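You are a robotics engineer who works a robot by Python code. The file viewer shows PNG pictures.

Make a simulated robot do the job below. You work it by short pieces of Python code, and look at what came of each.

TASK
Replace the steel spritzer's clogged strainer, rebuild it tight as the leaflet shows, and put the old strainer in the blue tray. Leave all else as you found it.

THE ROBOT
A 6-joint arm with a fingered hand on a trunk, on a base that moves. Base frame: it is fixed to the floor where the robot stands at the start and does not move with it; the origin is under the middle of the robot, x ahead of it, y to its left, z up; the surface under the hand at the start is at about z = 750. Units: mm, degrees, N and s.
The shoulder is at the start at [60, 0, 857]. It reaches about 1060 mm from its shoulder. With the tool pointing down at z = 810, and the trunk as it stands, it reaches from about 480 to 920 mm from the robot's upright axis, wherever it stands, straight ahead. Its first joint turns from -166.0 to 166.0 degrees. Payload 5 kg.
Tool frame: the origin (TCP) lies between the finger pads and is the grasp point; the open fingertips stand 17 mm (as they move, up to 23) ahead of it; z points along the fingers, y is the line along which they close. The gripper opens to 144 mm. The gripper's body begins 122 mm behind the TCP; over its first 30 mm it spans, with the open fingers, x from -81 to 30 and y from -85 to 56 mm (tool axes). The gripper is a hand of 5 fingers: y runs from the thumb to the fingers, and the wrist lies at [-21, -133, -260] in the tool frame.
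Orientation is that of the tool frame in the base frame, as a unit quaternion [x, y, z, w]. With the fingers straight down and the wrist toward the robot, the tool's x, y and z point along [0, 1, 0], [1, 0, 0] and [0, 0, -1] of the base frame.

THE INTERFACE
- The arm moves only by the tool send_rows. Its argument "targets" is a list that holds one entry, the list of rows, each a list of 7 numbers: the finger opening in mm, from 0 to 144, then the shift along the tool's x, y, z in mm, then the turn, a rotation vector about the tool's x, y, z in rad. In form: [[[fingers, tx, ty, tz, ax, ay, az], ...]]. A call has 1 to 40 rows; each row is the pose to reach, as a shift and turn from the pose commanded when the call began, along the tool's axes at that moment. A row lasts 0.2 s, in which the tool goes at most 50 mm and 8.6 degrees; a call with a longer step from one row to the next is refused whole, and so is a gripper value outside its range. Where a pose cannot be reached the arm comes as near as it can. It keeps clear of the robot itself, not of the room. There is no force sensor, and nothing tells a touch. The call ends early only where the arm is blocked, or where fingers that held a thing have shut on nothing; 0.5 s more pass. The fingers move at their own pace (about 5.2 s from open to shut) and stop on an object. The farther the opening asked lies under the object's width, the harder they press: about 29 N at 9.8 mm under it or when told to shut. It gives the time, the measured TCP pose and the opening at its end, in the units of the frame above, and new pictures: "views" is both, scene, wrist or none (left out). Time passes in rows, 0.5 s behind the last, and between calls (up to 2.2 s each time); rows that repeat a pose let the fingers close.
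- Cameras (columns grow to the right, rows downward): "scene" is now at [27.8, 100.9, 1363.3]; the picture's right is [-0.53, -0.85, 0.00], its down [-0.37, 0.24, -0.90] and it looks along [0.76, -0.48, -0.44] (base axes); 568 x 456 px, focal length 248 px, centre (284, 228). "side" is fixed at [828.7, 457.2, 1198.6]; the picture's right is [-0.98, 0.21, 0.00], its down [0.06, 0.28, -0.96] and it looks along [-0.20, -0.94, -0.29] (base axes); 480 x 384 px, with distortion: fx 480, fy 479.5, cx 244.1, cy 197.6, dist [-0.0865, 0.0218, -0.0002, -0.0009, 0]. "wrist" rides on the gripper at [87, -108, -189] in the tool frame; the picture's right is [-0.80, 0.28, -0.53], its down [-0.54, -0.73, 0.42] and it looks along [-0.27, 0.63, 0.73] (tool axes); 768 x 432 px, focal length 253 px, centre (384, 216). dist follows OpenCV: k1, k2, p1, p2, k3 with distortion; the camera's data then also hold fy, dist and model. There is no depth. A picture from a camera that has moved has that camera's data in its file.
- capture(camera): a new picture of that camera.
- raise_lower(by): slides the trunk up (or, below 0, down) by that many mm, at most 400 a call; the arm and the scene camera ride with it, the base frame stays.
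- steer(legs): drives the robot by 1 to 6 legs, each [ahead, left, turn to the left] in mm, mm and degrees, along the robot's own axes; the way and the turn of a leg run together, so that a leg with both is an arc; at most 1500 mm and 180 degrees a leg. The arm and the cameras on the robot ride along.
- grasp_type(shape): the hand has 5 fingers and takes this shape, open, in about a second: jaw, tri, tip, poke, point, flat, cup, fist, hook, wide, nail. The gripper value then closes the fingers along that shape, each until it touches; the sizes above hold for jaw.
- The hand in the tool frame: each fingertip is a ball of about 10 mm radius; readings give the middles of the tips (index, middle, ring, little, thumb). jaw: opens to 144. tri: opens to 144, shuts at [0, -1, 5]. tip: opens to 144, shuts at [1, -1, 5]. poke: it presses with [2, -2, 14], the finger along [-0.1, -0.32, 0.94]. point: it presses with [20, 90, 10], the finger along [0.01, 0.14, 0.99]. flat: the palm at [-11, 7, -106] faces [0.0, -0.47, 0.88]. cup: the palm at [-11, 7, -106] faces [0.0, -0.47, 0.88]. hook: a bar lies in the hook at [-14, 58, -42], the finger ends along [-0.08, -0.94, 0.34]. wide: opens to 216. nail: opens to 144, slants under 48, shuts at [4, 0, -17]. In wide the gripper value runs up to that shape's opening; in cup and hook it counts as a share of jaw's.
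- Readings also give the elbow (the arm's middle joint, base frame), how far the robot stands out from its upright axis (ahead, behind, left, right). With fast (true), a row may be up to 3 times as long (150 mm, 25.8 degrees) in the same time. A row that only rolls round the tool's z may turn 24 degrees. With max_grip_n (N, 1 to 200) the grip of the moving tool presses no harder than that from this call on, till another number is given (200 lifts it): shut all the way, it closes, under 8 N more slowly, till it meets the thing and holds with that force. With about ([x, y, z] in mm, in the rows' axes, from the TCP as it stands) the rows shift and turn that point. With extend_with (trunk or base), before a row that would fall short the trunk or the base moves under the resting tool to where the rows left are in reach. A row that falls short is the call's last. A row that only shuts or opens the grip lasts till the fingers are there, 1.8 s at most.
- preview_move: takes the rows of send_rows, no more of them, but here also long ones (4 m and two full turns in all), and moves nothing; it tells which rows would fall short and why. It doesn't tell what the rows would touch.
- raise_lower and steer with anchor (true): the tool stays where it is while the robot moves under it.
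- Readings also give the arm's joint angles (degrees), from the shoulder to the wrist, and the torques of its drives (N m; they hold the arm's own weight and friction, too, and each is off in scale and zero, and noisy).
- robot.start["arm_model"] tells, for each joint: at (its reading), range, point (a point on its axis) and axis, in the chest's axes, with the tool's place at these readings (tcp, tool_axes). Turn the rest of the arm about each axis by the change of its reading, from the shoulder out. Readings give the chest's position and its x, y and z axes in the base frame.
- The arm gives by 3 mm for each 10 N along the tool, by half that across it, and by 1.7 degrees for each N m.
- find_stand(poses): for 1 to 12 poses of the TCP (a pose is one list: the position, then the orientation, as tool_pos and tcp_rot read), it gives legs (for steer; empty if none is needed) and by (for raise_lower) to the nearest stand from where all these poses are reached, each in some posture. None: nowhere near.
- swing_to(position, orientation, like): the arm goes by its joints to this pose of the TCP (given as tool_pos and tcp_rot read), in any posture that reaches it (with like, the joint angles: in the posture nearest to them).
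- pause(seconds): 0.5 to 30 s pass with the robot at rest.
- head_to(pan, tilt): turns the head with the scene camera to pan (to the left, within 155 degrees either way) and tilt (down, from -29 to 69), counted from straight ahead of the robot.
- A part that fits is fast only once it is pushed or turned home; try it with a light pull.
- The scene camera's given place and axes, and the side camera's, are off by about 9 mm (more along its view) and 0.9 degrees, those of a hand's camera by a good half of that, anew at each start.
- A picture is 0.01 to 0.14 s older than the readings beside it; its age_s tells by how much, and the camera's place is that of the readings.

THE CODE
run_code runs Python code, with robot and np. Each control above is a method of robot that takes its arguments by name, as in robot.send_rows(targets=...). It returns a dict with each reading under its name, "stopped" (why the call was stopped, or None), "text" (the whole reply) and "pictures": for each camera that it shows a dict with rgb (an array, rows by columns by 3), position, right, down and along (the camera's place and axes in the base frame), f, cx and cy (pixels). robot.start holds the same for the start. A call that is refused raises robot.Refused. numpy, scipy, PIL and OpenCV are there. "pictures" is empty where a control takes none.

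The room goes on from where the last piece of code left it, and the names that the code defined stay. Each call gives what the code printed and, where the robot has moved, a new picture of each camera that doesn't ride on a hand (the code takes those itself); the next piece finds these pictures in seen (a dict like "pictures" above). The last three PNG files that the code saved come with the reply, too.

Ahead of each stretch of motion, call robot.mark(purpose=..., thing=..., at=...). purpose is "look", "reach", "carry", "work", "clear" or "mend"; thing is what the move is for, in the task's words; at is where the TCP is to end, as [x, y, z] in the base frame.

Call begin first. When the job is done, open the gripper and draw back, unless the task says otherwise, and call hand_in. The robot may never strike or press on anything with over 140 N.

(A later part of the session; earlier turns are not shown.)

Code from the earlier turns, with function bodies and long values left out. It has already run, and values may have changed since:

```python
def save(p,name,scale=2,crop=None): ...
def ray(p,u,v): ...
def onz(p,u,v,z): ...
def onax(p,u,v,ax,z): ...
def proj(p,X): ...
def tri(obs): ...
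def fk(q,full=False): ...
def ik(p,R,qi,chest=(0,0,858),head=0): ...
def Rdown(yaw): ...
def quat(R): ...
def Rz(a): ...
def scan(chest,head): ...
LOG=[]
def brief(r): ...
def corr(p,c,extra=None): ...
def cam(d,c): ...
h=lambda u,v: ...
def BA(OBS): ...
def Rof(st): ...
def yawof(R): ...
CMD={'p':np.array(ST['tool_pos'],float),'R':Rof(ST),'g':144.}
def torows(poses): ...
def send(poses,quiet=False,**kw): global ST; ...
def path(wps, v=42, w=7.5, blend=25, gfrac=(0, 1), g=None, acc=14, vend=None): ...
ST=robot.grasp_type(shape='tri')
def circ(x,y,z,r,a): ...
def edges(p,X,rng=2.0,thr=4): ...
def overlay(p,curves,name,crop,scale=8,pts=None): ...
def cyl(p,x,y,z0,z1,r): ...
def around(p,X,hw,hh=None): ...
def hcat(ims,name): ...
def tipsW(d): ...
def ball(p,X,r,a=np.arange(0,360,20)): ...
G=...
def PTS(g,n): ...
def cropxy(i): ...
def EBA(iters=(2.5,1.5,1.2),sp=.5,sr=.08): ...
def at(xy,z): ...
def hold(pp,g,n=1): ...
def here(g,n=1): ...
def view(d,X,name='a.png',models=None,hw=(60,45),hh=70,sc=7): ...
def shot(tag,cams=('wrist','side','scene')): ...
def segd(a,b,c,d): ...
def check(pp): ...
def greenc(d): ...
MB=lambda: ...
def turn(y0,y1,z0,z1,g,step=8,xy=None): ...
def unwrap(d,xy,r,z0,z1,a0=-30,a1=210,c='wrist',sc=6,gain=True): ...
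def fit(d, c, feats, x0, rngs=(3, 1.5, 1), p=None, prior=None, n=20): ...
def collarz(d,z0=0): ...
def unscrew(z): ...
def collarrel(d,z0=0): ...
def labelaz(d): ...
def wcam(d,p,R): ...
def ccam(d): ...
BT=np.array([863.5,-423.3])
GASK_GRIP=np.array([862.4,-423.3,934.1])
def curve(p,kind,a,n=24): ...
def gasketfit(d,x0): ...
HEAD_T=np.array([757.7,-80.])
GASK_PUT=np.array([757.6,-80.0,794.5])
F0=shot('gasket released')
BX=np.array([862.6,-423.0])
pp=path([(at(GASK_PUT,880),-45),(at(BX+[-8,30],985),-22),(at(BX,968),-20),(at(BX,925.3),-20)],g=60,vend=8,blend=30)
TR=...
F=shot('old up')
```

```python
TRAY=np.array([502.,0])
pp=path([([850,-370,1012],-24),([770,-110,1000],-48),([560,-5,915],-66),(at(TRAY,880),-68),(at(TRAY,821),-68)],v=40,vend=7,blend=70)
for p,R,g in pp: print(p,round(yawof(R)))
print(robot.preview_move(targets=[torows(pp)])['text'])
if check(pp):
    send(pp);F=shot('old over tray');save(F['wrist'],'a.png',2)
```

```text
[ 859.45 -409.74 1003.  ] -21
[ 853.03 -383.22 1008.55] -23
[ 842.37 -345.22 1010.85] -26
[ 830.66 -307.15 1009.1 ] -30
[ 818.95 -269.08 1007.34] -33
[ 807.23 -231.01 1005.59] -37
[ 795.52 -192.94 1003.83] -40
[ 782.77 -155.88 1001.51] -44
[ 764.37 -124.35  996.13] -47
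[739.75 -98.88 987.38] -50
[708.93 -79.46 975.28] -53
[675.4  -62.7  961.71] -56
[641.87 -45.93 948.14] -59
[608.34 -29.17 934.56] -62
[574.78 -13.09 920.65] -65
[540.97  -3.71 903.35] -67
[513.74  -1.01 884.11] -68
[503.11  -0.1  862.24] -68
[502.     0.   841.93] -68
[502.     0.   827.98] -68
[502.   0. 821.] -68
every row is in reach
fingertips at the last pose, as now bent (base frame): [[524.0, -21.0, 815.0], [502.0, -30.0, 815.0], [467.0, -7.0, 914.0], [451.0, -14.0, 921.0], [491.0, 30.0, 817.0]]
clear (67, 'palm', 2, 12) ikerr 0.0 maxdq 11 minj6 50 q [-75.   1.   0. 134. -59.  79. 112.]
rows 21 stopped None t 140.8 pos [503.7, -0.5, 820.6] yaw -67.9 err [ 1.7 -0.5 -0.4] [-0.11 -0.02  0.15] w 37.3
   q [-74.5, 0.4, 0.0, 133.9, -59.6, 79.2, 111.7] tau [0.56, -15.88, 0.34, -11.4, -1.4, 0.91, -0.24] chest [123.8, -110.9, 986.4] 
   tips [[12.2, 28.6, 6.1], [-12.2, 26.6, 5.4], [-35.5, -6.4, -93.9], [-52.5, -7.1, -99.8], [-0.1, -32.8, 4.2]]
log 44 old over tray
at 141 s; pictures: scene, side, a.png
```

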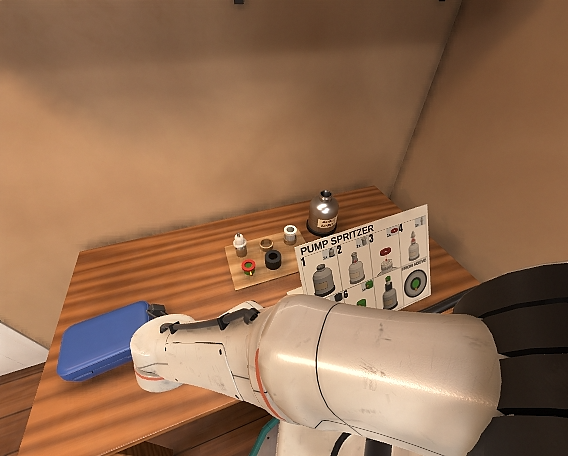

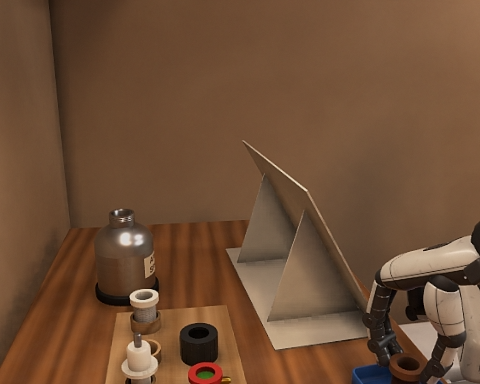

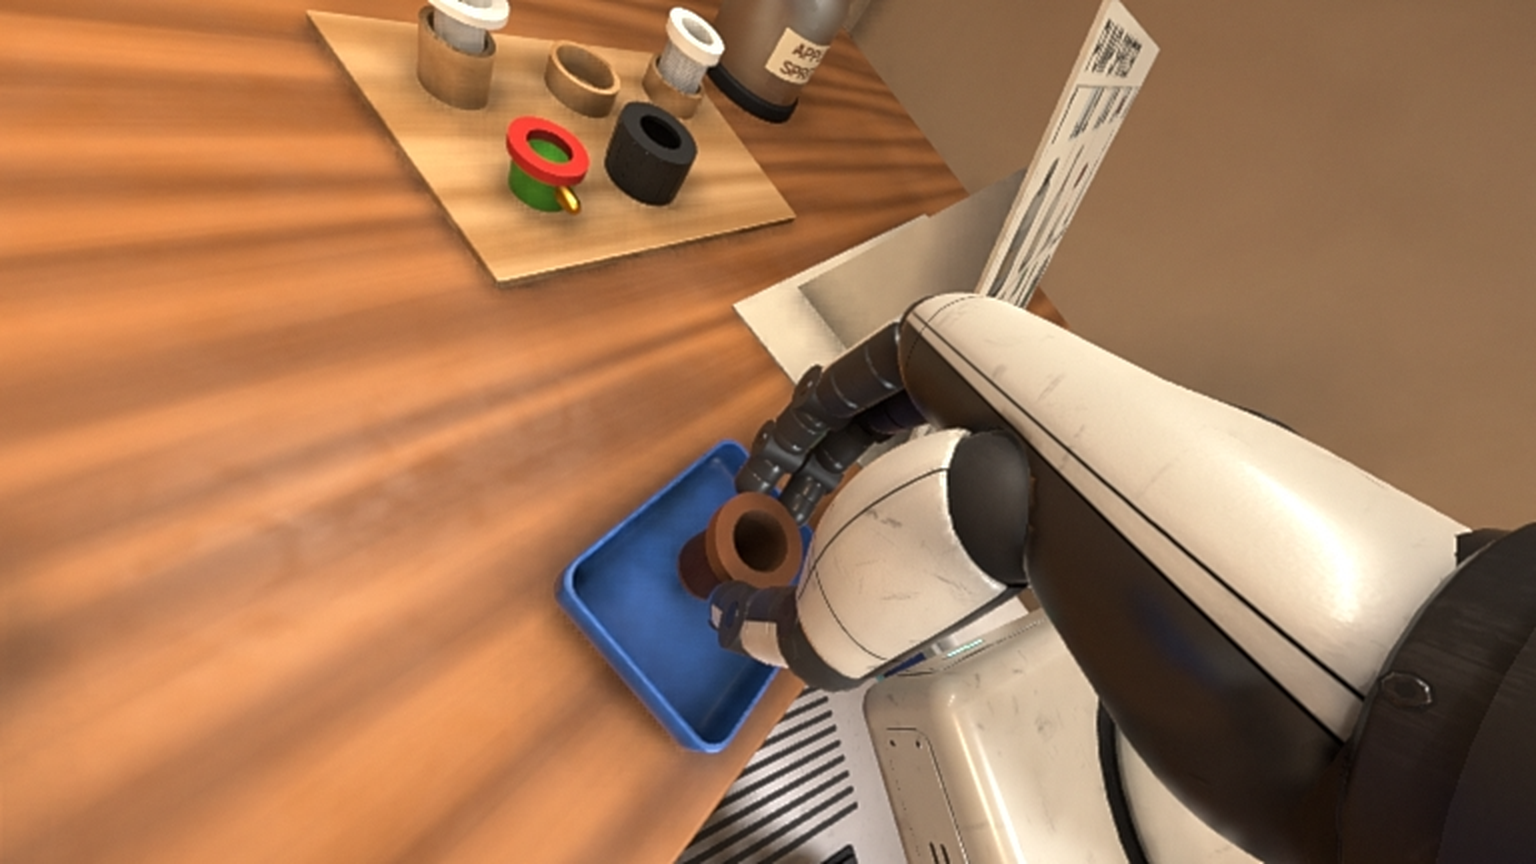

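```python
send(path([(at(TRAY,814.3),-68)],v=3.5,acc=3.5));F1=shot('old down')
robot.mark(purpose='clear',thing='clogged old strainer',at=[502,0,814])
send(here(62));F=shot('old released')
hcat([overlay(LOG[i]['wrist'],[],None,(325,230,425,320),6) for i in (44,45,46)],'a.png')
```

```text
rows 2 stopped None t 142.3 pos [502.6, 0.6, 815.9] yaw -67.9 err [0.6 0.6 1.6] [-0.11 -0.02  0.15] w 37.3
   q [-74.7, 1.3, 0.0, 134.1, -59.5, 78.2, 112.9] tau [0.49, -15.08, 0.46, -11.92, -1.38, 1.13, -0.17] chest [123.8, -110.9, 986.4] 
   tips [[12.2, 28.6, 6.1], [-12.2, 26.6, 5.4], [-35.5, -6.4, -93.9], [-52.5, -7.1, -99.8], [-0.1, -32.8, 4.2]]
log 45 old down
rows 1 stopped None t 144.0 pos [502.6, 0.6, 816.1] yaw -67.9 err [0.6 0.6 1.8] [-0.11 -0.02  0.15] w 61.2
   q [-74.7, 1.2, 0.0, 134.1, -59.5, 78.2, 112.9] tau [0.37, -15.23, 0.17, -11.64, -1.37, 1.04, -0.23] chest [123.8, -110.9, 986.4] 
   tips [[13.3, 41.6, 5.9], [-11.9, 41.0, 6.2], [-34.7, -10.5, -78.5], [-52.3, -10.2, -88.6], [-0.3, -42.1, 4.0]]
log 46 old released
at 144 s; pictures: scene, side, a.png
```

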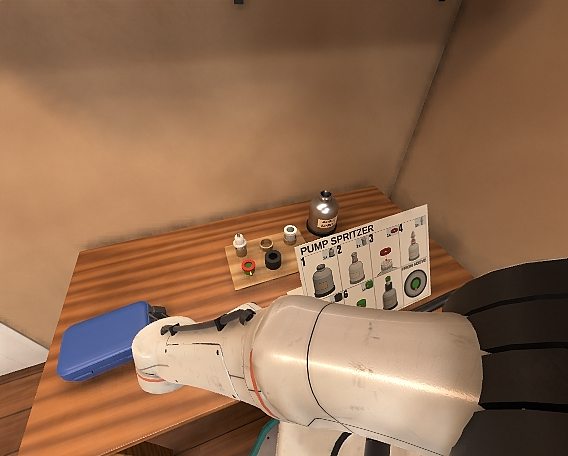

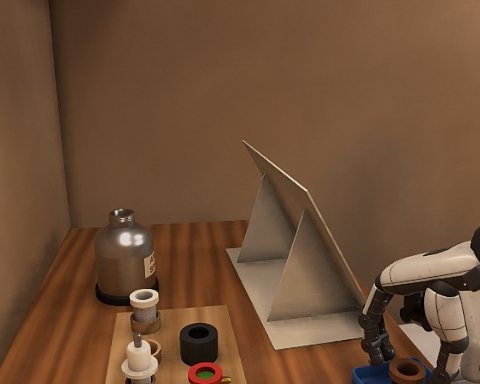

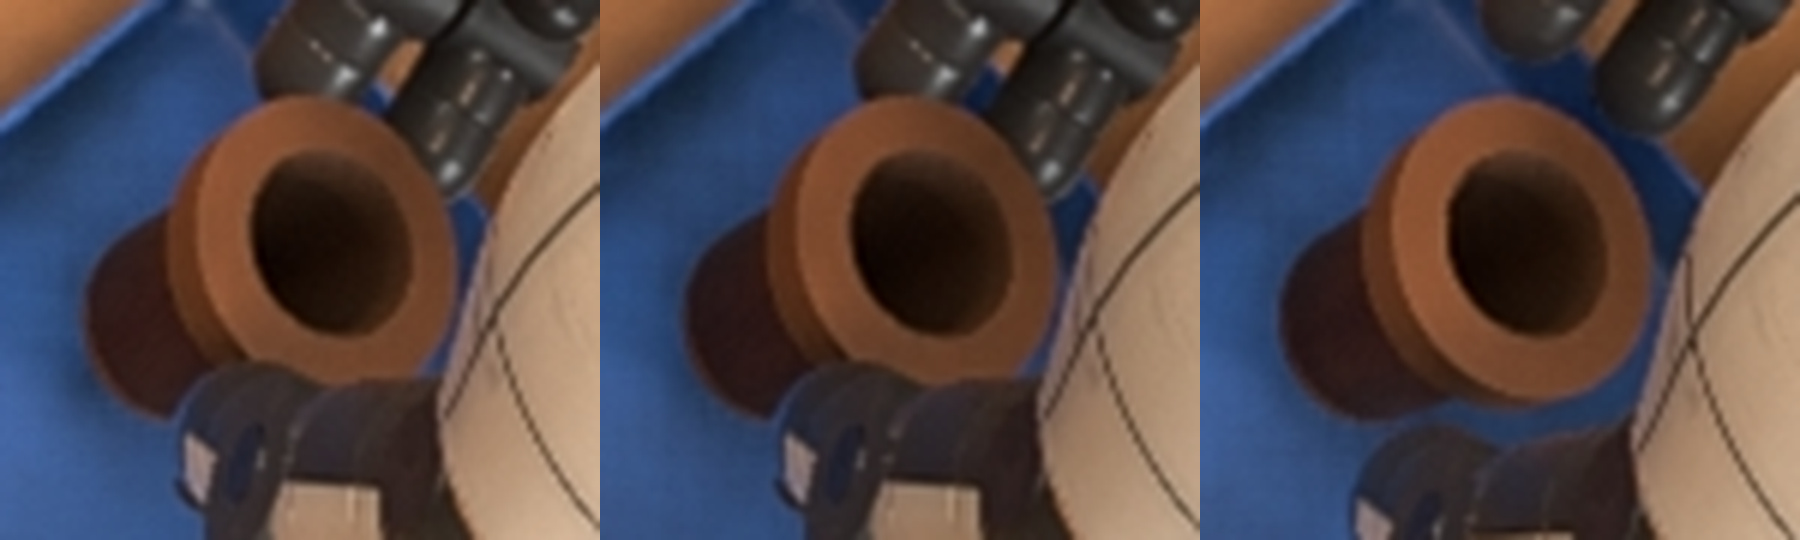

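```python
NEW=np.array([G['nx'],G['ny']])-[1.0,0.1]
pp=path([(at(TRAY,880),-68),([560,-5,915],-66),([765,-105,960],-48),(at(NEW+[-8,25],905),-37),(at(NEW,865),-35),(at(NEW,819.2),-35)],v=42,vend=8,blend=45,g=61)
robot.mark(purpose='reach',thing='new strainer',at=[832,-267,819])
if check(pp):
    send(pp);F=shot('round new strainer')
    p=cam(F,'side');T=tipsW(F);w=ccam(F)
    x,res=fit(F,'wrist',lambda x:[('full',(x[0],x[1],x[2],14.2)),('arc',(x[0],x[1],x[2],23.7,140,280))],[*NEW,818.1],p={'wrist':w},prior=[9,9,.5]);print(x,res)
    hcat([overlay(w,cyl(w,*x[:2],x[2]-10,x[2],23.7),None,around(w,at(NEW,815),55,60),8),overlay(p,[ball(p,T[k],10) for k in (0,4)],None,around(p,at(NEW,815),40,40),12)],'a.png')
```

```text
clear (61, 'palm', 0, 6) ikerr 0.0 maxdq 7 minj6 30 q [-23.  25.   0. 101. -48.  30.  53.]
rows 18 stopped None t 148.6 pos [831.0, -266.9, 819.2] yaw -35.2 err [ 0.05 -0.13  0.  ] [ 0.15  0.21 -0.23] w 60.6
   q [-22.5, 24.8, 0.0, 101.5, -48.0, 29.9, 52.9] tau [0.11, -29.06, 0.03, -16.28, -0.69, -1.25, -0.18] chest [124.9, -110.3, 986.6] 
   tips [[13.1, 40.0, 5.9], [-11.9, 41.0, 6.2], [-34.7, -10.5, -78.5], [-52.3, -11.6, -88.7], [-0.3, -42.1, 4.0]]
log 47 round new strainer
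[ 831.53 -266.12  818.85] 0.12
at 149 s; pictures: scene, side, a.png
```

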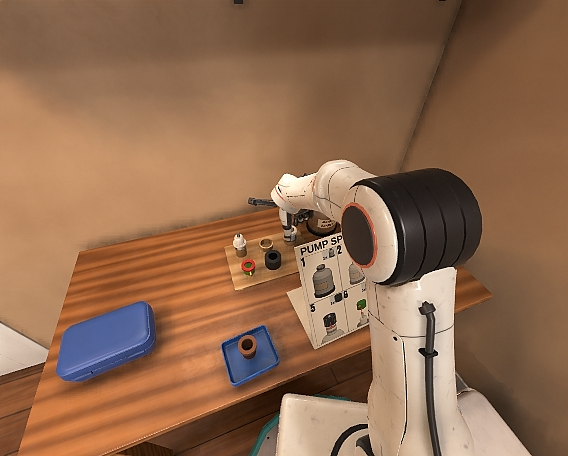

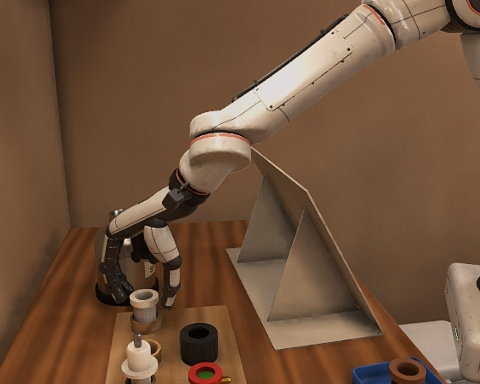

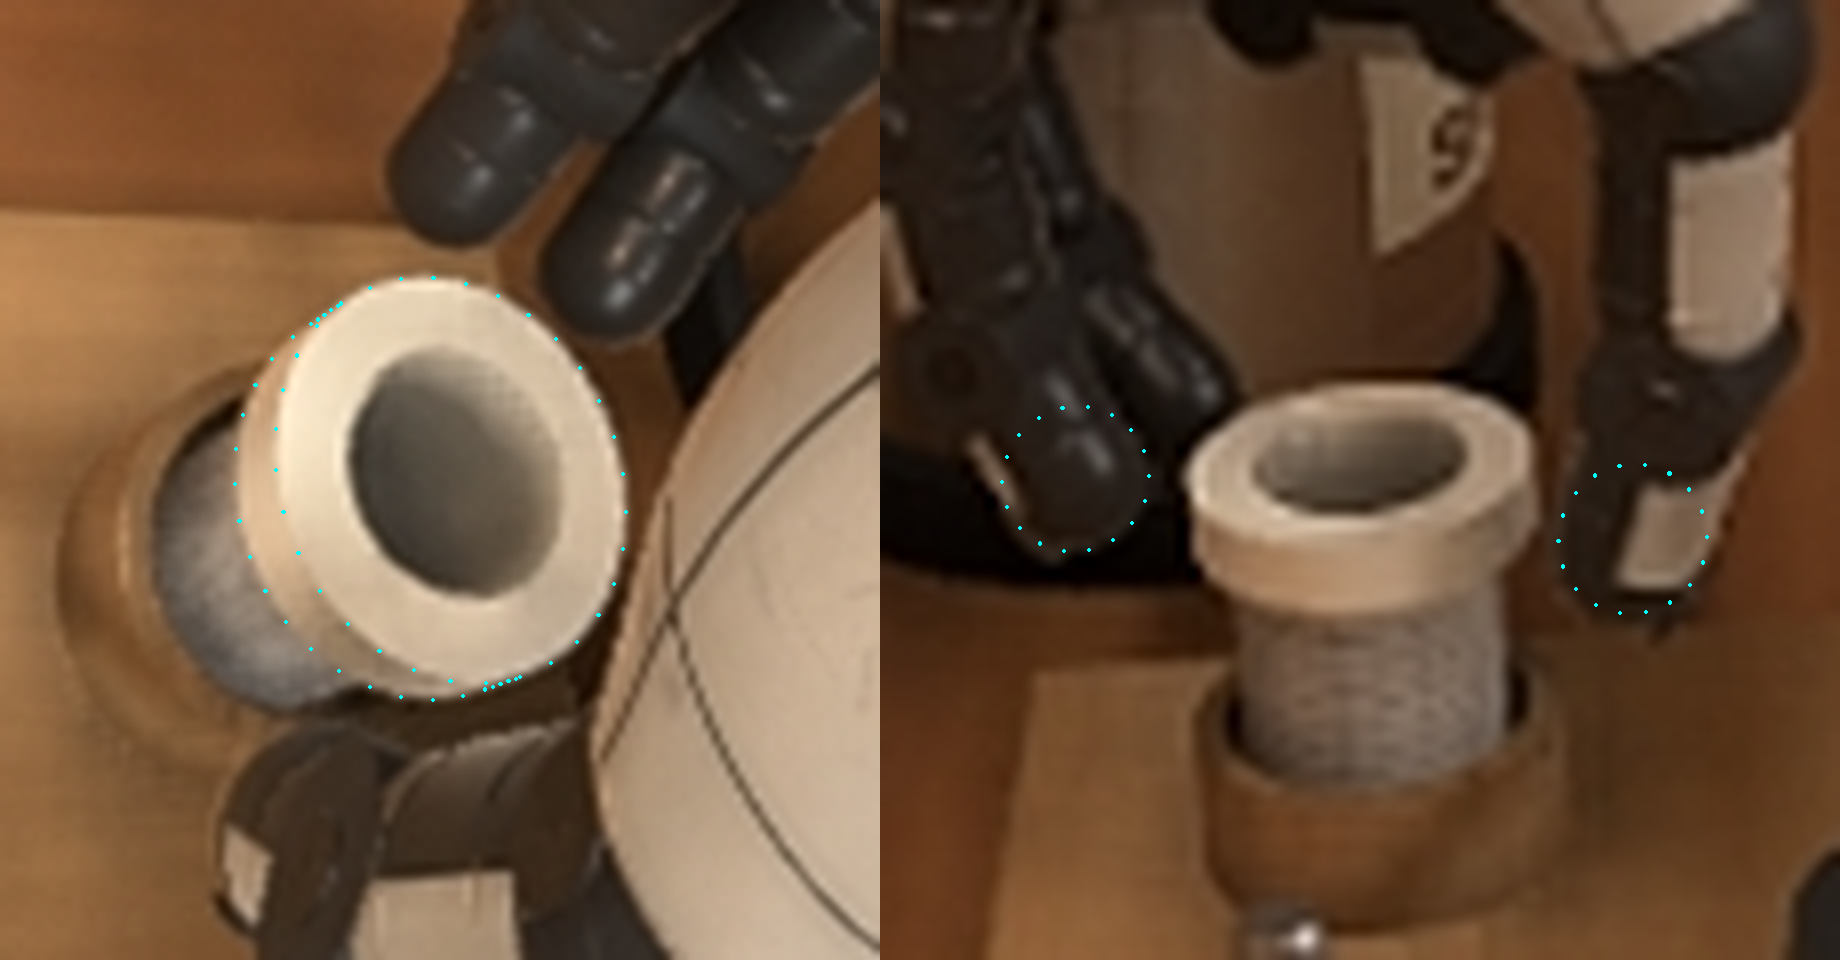

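```python
send(hold([(at(NEW+[.3,.4],819.8),Rdown(-35),56)],0),max_grip_n=8);F0=shot('new gripped')
robot.mark(purpose='carry',thing='new strainer',at=[863,-423,925])
pp=path([(at(NEW+[.3,.4],900),-35),(at(NEW+[8,-35],1003),-28),(at(BX,1003),-20),(at(BX,983),-20)],v=36,acc=9,vend=7,blend=45)
for p,R,g in pp: print(p,round(yawof(R)))
if 33<ST['gripper_width']<44 and check(pp):
    send(pp);F=shot('new over neck')
    def strfit(d,x0):
        return fit(d,'wrist',lambda x:[('tarc',(*x,0,14.2,-120,120)),('tarc',(*x,0,23.7,200,270)),('tarc',(*x,-10,23.7,-75,15)),('tarc',(*x,-56.5,17.9,-50,35))],x0,p={'wrist':ccam(d)},prior=[5,5,1,5,5])
    for i in (43,48,49):
        c=LOG[i]['cmd'][0];x,res=strfit(LOG[i],[c[0],c[1],c[2]-1.3,0,0]);print(i,x[:3]-c,x[3:],res)
    view(F,at(BX,940),'a.png',hw=(60,36),hh=55,sc=9)
```

```text
rows 2 stopped None t 150.6 pos [833.1, -266.8, 819.7] yaw -35.2 err [ 1.85 -0.43 -0.1 ] [ 0.15  0.21 -0.23] w 39.7
   q [-22.6, 24.9, 0.0, 101.1, -47.8, 30.1, 52.5] tau [0.7, -28.29, 0.28, -16.21, -0.5, -1.05, -0.29] chest [124.9, -110.3, 986.6] 
   tips [[12.7, 28.1, 5.9], [-12.7, 28.7, 6.0], [-35.0, -9.4, -84.8], [-51.3, -10.1, -93.6], [0.0, -32.1, 4.1]]
log 48 new gripped
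[ 831.25 -266.37  828.64] -35
[ 831.25 -266.37  846.31] -35
[ 831.33 -266.71  872.77] -35
[ 832.28 -271.08  907.36] -34
[ 834.32 -280.48  941.07] -32
[ 836.96 -292.73  973.28] -30
[ 840.99 -312.55  994.64] -28
[ 846.7  -341.5  1002.89] -25
[ 853.27 -375.16 1003.  ] -23
[ 858.53 -402.15 1003.  ] -21
[ 862.06 -420.23 1000.8 ] -20
[ 862.6  -423.    989.87] -20
[ 862.6 -423.   983. ] -20
clear (74, 'fore', 0, 0) ikerr 0.0 maxdq 10 minj6 31 q [ -5.  28.   0.  73.  -9.  49. -20.]
rows 13 stopped None t 153.6 pos [863.0, -424.9, 980.6] yaw -20.0 err [ 0.4 -1.9 -2.4] [ 0.09  0.07 -0.04] w 39.7
   q [-4.7, 28.0, 0.0, 72.8, -8.4, 49.4, -20.2] tau [1.07, -33.35, 0.54, -17.98, 0.73, -1.92, -0.24] chest [124.9, -110.6, 986.6] 
   tips [[12.7, 28.1, 5.9], [-12.7, 28.7, 6.0], [-34.4, -7.1, -92.6], [-52.0, -7.0, -99.5], [0.0, -32.1, 4.1]]
log 49 new over neck
43 [-0.31 -0.65 -2.02] [-1.73 -1.43] 0.14
48 [-0.29 -0.88 -1.24] [ 1.55 -1.12] 0.17
49 [-0.11 -0.74 -1.28] [-1.07  0.64] 0.11
at 154 s; pictures: scene, side, a.png
```

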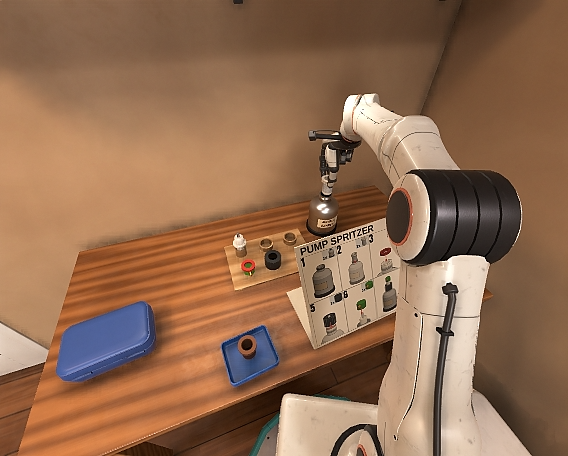

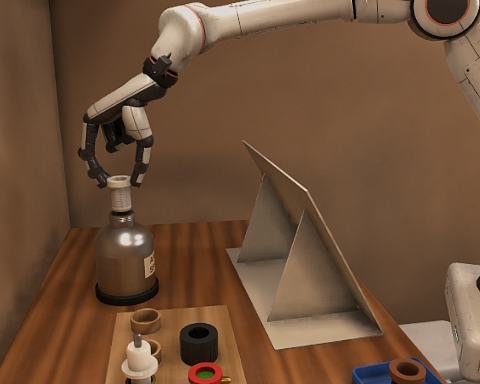

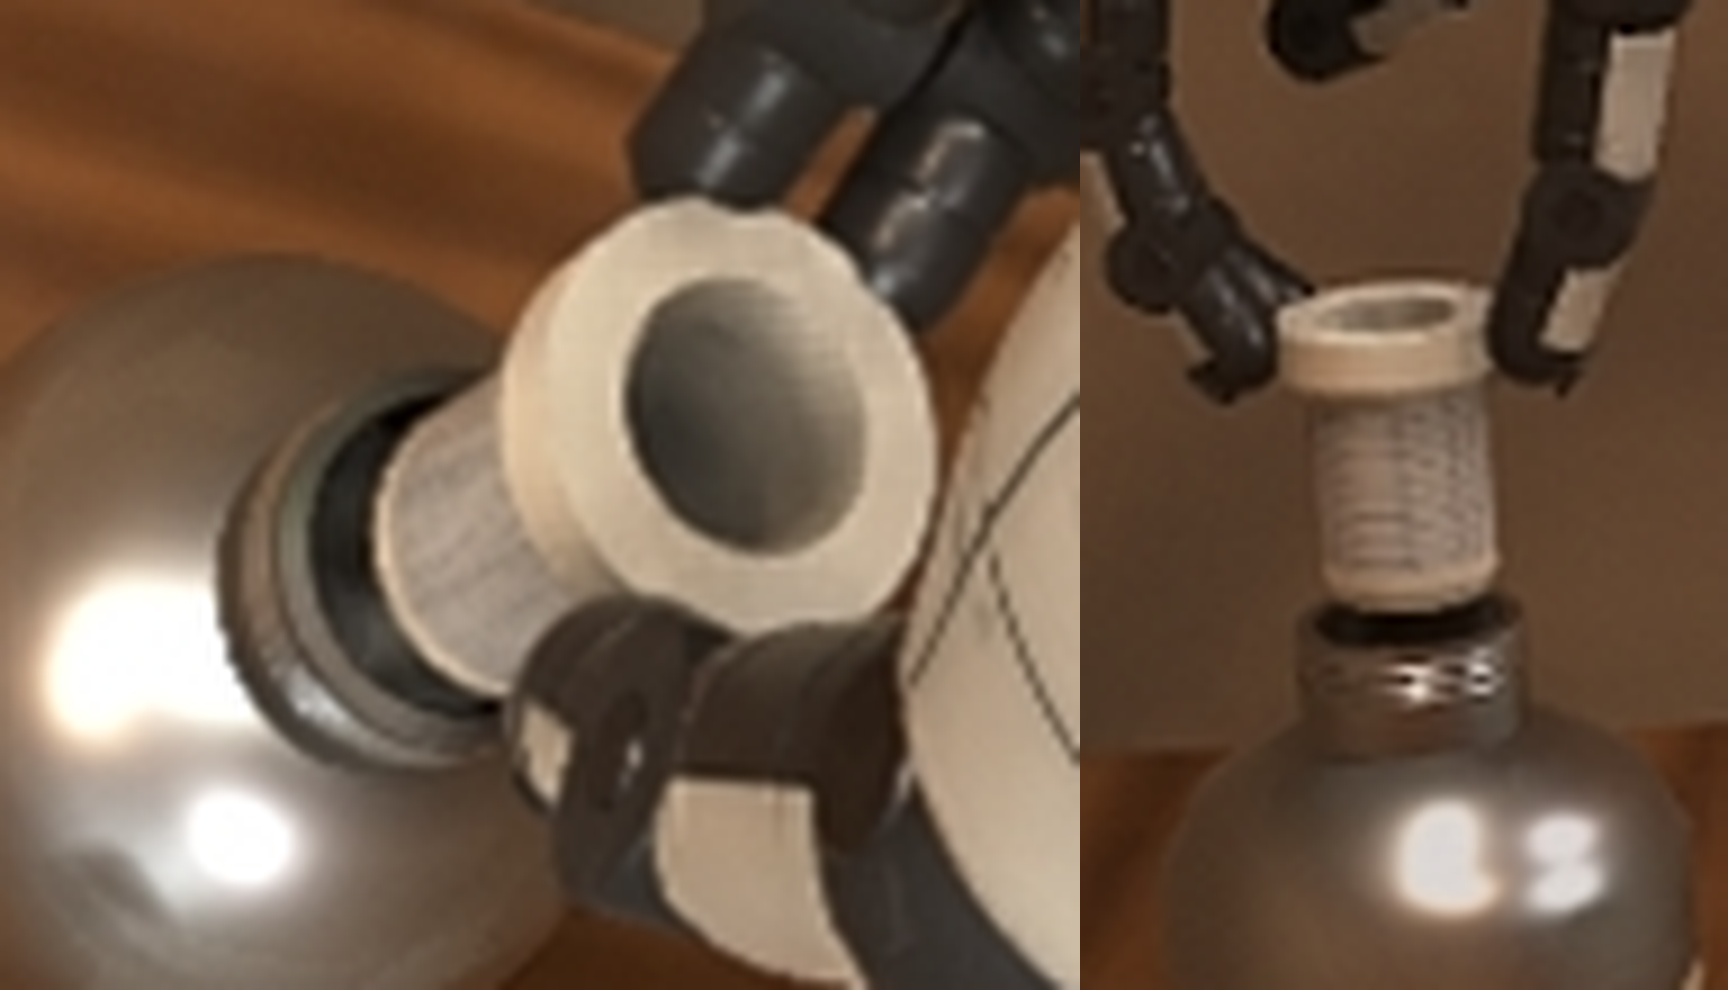

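```python
w=ccam(F)
xs,res=fit(F,'side',lambda x:[('left',(x[0],G['by'],925,938,x[2])),('right',(x[0],G['by'],925,938,x[2])),('left',(x[1],G['by'],950,963,x[2])),('right',(x[1],G['by'],950,963,x[2])),('arc',(x[1],G['by'],x[3]-10,23.7,-45,45)),('arc',(x[1],G['by'],x[4],23.7,140,220))],[863.5,863.5,18,981,981]);print('side: low x, high x, r, top(near), top(far)',xs,res)
print('neck side',fit(F,'side',lambda x:[('left',(x[0],G['by'],903,912,x[1])),('right',(x[0],G['by'],903,912,x[1])),('arc',(x[0],G['by'],x[2],20.3,-60,60))],[863.5,23,914]))
dz=981.7-(xs[3]+xs[4])/2
xn,res=fit(F,'wrist',lambda x:[('arc',(x[0],x[1],914+dz,x[2],-85,60))],[863,-423,20.3],p={'wrist':w});print('neck in CMD terms',xn,res,dz)
print('base',fit(F,'wrist',lambda x:[('arc',(x[0],x[1],G['tz']+1+dz,G['br'],-55,55))],BX,p={'wrist':w}))
xf,res=fit(F,'wrist',lambda x:[('arc',(x[0],x[1],981.7-57,18,-70,45))],[863,-423],p={'wrist':w});print('foot',xf,res)
overlay(w,[curve(w,'full',(*xn[:2],914+dz,xn[2]),36),curve(w,'full',(*xf,981.7-57,18),36)],'a.png',around(w,at(BX,925),45,40),12)
```

```text
side: low x, high x, r, top(near), top(far) [862.57 863.06  17.69 979.52 980.02] 0.1
neck side (array([864.92,  22.49, 910.27]), 0.11)
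neck in CMD terms [ 862.47 -421.93   19.73] 0.09 1.927968599340602
base (array([ 862.68, -422.34]), 0.01)
foot [ 862.18 -424.92] 0.1
at 154 s; pictures: a.png
```

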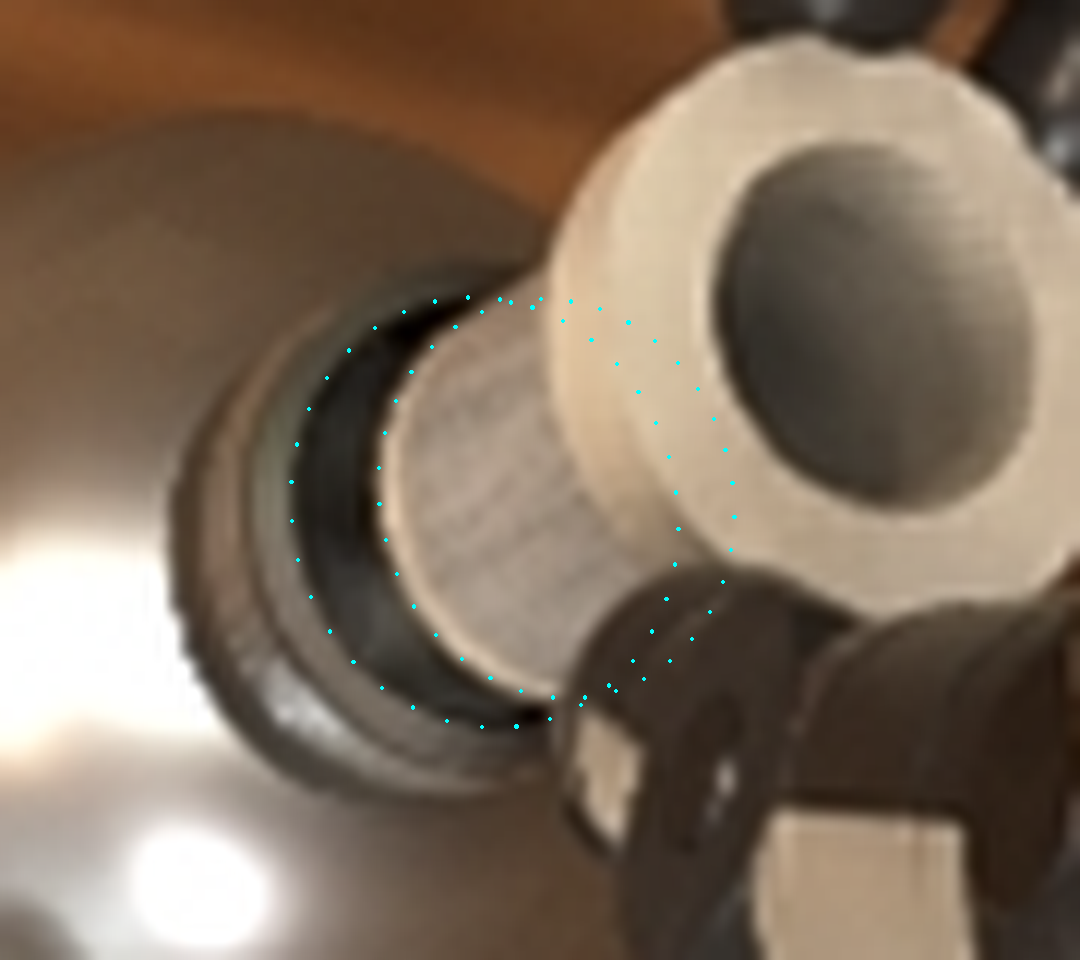

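```python
XY=np.array([863.0,-421.8])
send([(at(XY,981),Rdown(-20),0),(at(XY,977),Rdown(-20),0),(at(XY,972),Rdown(-20),0)]+[(at(XY,z),Rdown(-20),0) for z in (965,955,945,937,931,927.5,925.8)]);F=shot('new in neck')
def flangeside(d,z=924): return fit(d,'side',lambda x:[('full',(x[0],G['by'],x[1],14.2)),('arc',(x[0],G['by'],x[2]-10,23.7,-45,45))],[863.5,z,z])
def basew(d,dz=0): return fit(d,'wrist',lambda x:[('arc',(x[0],x[1],G['tz']+1+dz,G['br'],-55,55))],BX,p={'wrist':ccam(d)})
for i in (41,len(LOG)-1):
    d=LOG[i];c=d['cmd'][0]
    print(i,'top',fit(d,'wrist',lambda x:[('arc',(x[0],x[1],924,14.2,-110,110)),('arc',(x[0],x[1],914,23.7,-75,15))],[863,-423],p={'wrist':ccam(d)}),'base',basew(d),'neck',fit(d,'wrist',lambda x:[('arc',(x[0],x[1],890,23,-70,30))],[863,-423],p={'wrist':ccam(d)}),'side',flangeside(d))
view(F,at(BX,920),'a.png',hw=(60,36),hh=55,sc=9)
```

```text
rows 10 stopped None t 155.7 pos [863.0, -422.4, 925.7] yaw -20.0 err [ 0.  -0.6 -0.1] [ 0.    0.   -0.04] w 37.5
   q [-4.9, 29.3, 0.0, 78.6, -5.5, 40.8, -18.4] tau [1.01, -31.38, 0.02, -17.98, 0.64, -1.95, -0.26] chest [124.9, -110.5, 986.6] 
   tips [[12.7, 28.1, 5.9], [-12.7, 28.7, 6.0], [-37.1, -6.6, -93.2], [-52.0, -7.0, -99.5], [-0.7, -31.5, 4.0]]
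log 50 new in neck
41 top (array([ 861.52, -422.69]), 0.24) base (array([ 862.25, -423.26]), 0.01) neck (array([ 862.72, -423.53]), 0.1) side (array([863.59, 923.34, 921.72]), 0.13)
50 top (array([ 862.44, -422.92]), 0.16) base (array([ 863.05, -422.75]), 0.02) neck (array([ 863.51, -422.65]), 0.07) side (array([862.67, 924.12, 924.58]), 0.08)
at 156 s; pictures: scene, side, a.png
```

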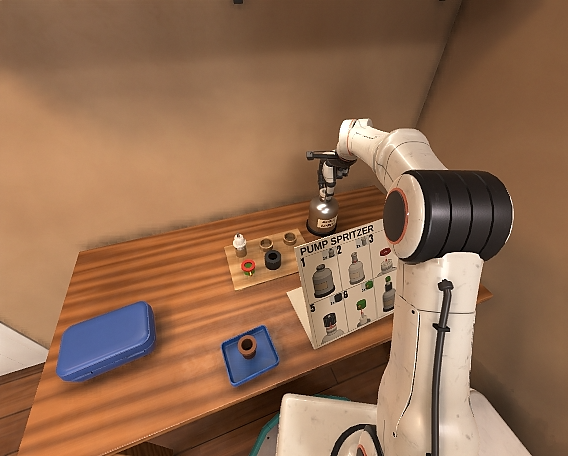

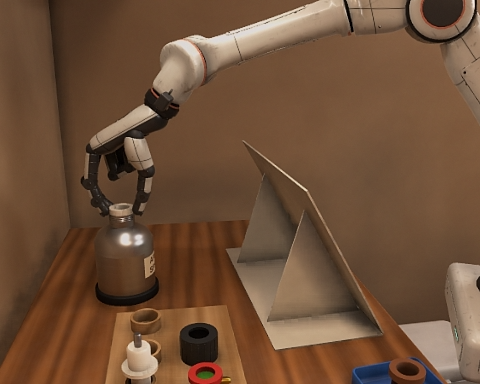

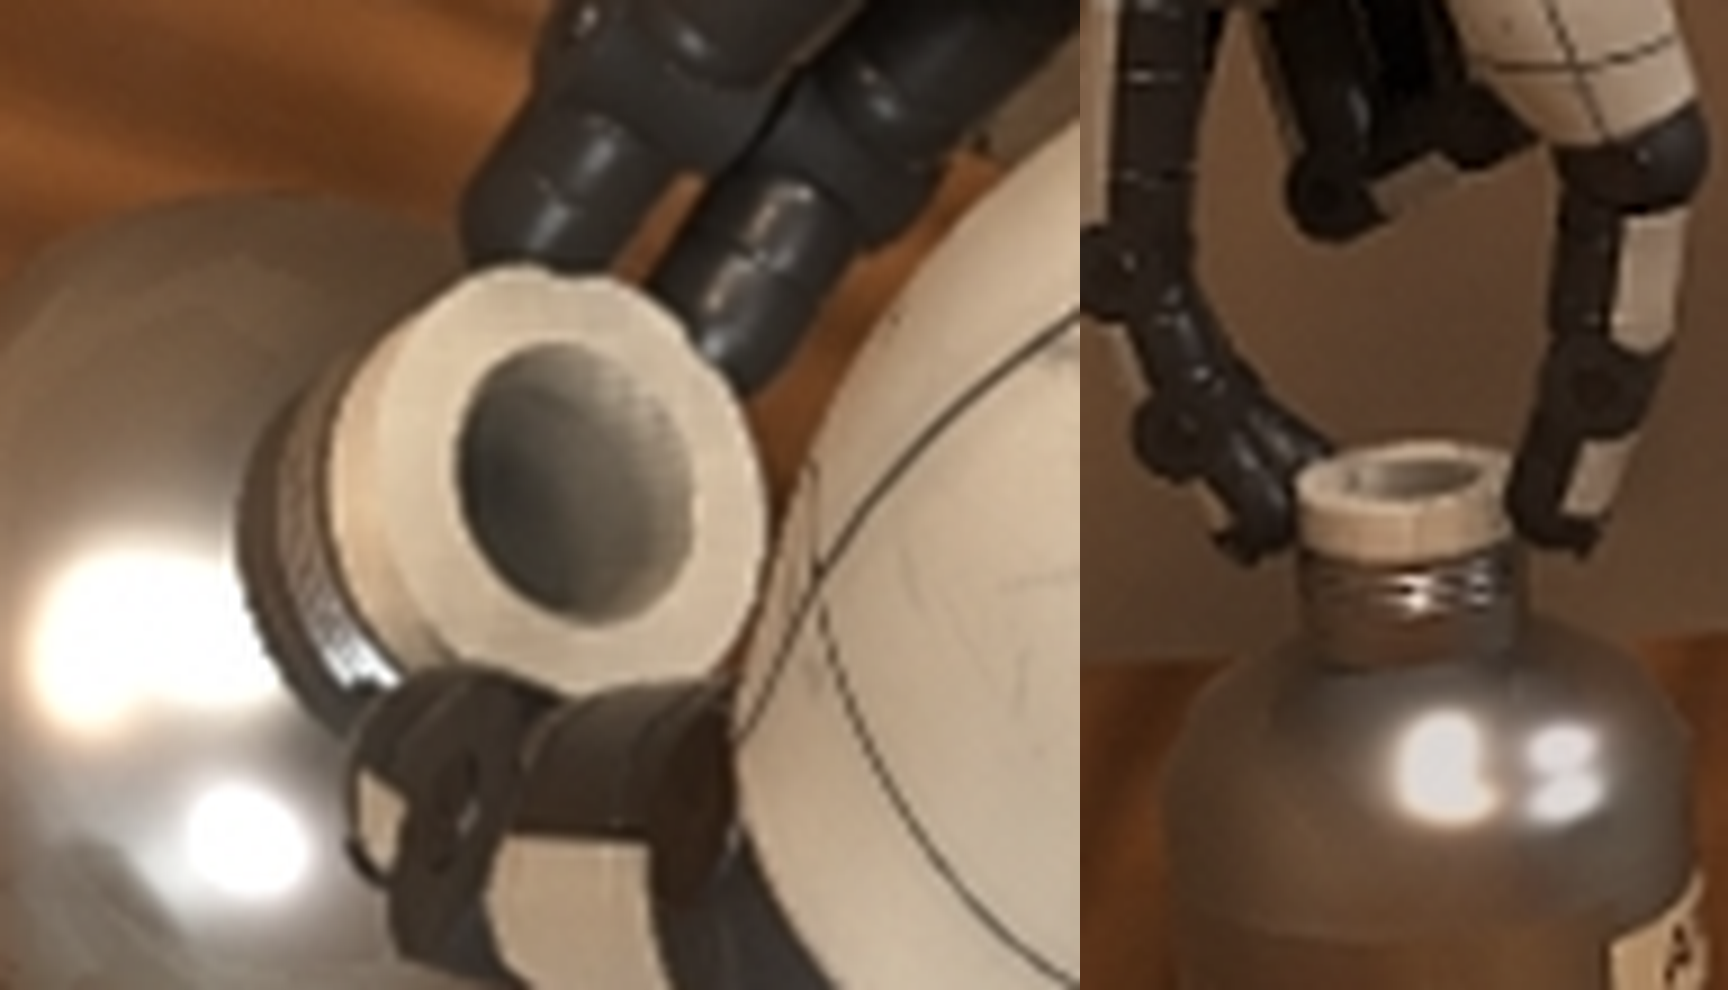

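```python
XY=XY+[.4,.3]
send([(at(XY,923.8),Rdown(-20),0)]);F1=shot('new pressed')
robot.mark(purpose='clear',thing='new strainer',at=[863,-422,924])
send(here(59));F=shot('new released')
for i in (41,len(LOG)-2,len(LOG)-1):
    d=LOG[i];c=d['cmd'][0]
    print(i,'top',fit(d,'wrist',lambda x:[('arc',(x[0],x[1],924,14.2,-110,110)),('arc',(x[0],x[1],914,23.7,-75,15))],[863,-423],p={'wrist':ccam(d)}),'base',basew(d),'neck',fit(d,'wrist',lambda x:[('arc',(x[0],x[1],890,23,-70,30))],[863,-423],p={'wrist':ccam(d)}),'side',flangeside(d))
view(F,at(BX,920),'a.png',hw=(60,36),hh=55,sc=9)
```

```text
rows 1 stopped None t 156.1 pos [863.2, -422.4, 925.4] yaw -20.0 err [-0.2 -0.9  1.6] [-0.09 -0.07  0.05] w 37.5
   q [-5.0, 29.3, 0.0, 78.7, -5.5, 40.7, -18.3] tau [0.17, -30.26, 0.52, -16.15, 0.57, -1.66, -0.16] chest [124.6, -110.5, 986.7] 
   tips [[12.7, 28.1, 5.9], [-12.7, 28.7, 6.0], [-37.1, -6.6, -93.2], [-52.0, -7.0, -99.5], [-0.7, -31.5, 4.0]]
log 51 new pressed
rows 1 stopped None t 157.8 pos [863.7, -423.0, 923.6] yaw -20.0 err [ 0.3 -1.5 -0.2] [0.   0.   0.05] w 57.9
   q [-5.0, 29.4, 0.0, 78.8, -5.4, 40.5, -18.3] tau [0.79, -32.29, 0.14, -18.14, 0.57, -1.96, -0.22] chest [124.8, -110.5, 986.6] 
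   tips [[13.6, 40.0, 6.1], [-12.1, 40.1, 6.1], [-35.6, -9.8, -79.3], [-51.9, -12.0, -89.1], [-0.1, -41.4, 5.2]]
log 52 new released
41 top (array([ 861.52, -422.69]), 0.24) base (array([ 862.25, -423.26]), 0.01) neck (array([ 862.72, -423.53]), 0.1) side (array([863.59, 923.34, 921.72]), 0.13)
51 top (array([ 862.31, -421.81]), 0.27) base (array([ 863.  , -422.16]), 0.08) neck (array([ 863.28, -421.85]), 0.15) side (array([863.4, 923.4, 923.9]), 0.09)
52 top (array([ 862.96, -422.98]), 0.16) base (array([ 863.16, -422.6 ]), 0.01) neck (array([ 863.86, -422.71]), 0.1) side (array([863.41, 923.49, 923.9 ]), 0.08)
at 158 s; pictures: scene, side, a.png
```

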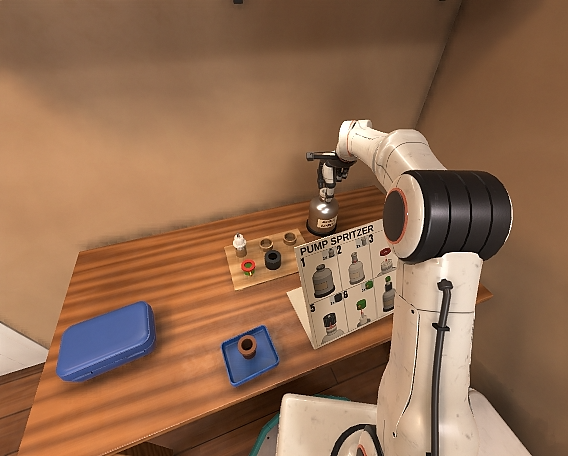

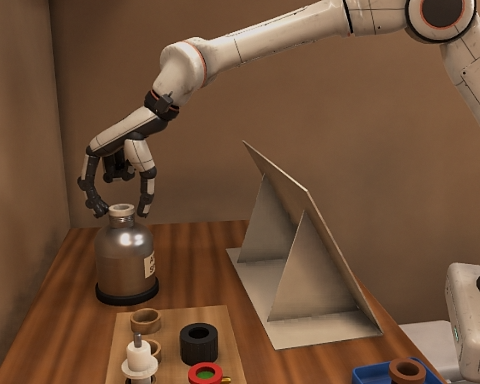

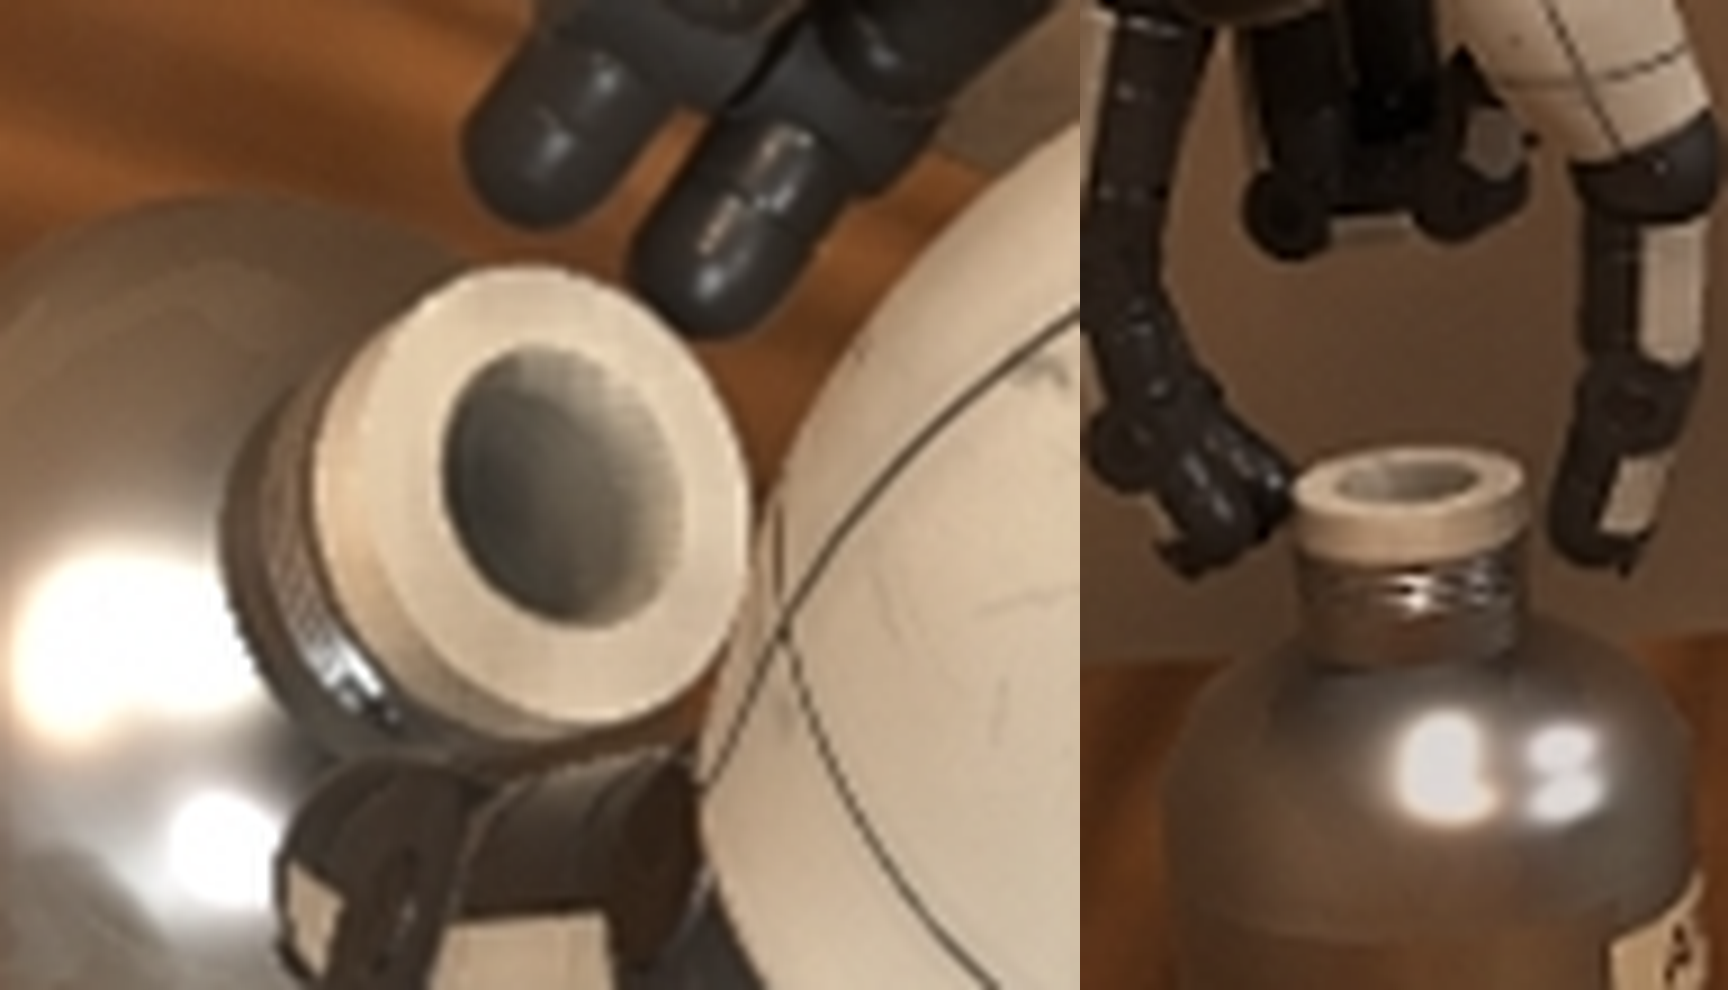

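```python
GX=np.array([757.3,-80.3])
pp=path([(at(XY,980),-20),(at(GX+[8,-28],890),-45),(at(GX,850),-45),(at(GX,792.8),-45)],v=42,vend=8,blend=22,g=59)
robot.mark(purpose='reach',thing='red gasket of the spritzer',at=[757,-80,793])
if check(pp):
    send(pp);F=shot('round gasket 2');print(gasketfit(F,[757.3,-80.5,787.5,0,0]))
    w=ccam(F);T=tipsW(F);p=cam(F,'side')
    print(fit(F,'side',lambda x:[('far',(x[0],-80.5,x[1],23.5)),('arc',(x[0],-80.5,x[1],13.2,-70,70))],[757.5,792]))
    hcat([overlay(w,cyl(w,*GX,784,791.8,23.5),None,around(w,at(HEAD_T,785),60,60),8),overlay(p,[ball(p,T[k],10) for k in (0,1,4)],None,(160,320,250,384),9)],'a.png')
```

```text
clear (89, 'palm', 2, 15) ikerr 0.0 maxdq 12 minj6 40 q [-46.  21.   0. 112. -66.  48.  89.]
rows 16 stopped None t 161.4 pos [756.8, -80.9, 793.5] yaw -45.0 err [-0.5 -0.6  0.7] [-0.15  0.06  0.03] w 58.0
   q [-46.1, 21.1, 0.0, 111.5, -65.9, 47.9, 88.5] tau [0.82, -26.35, 0.18, -13.45, -1.43, 0.03, -0.21] chest [124.8, -110.1, 986.7] 
   tips [[13.6, 40.0, 6.1], [-12.1, 40.1, 6.1], [-35.8, -9.0, -77.9], [-51.9, -11.1, -87.8], [-0.1, -41.4, 5.2]]
log 53 round gasket 2
(array([757.06, -80.49, 785.82,   1.08,   0.6 ]), 0.1)
(array([758.14, 791.83]), 0.12)
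at 161 s; pictures: scene, side, a.png
```

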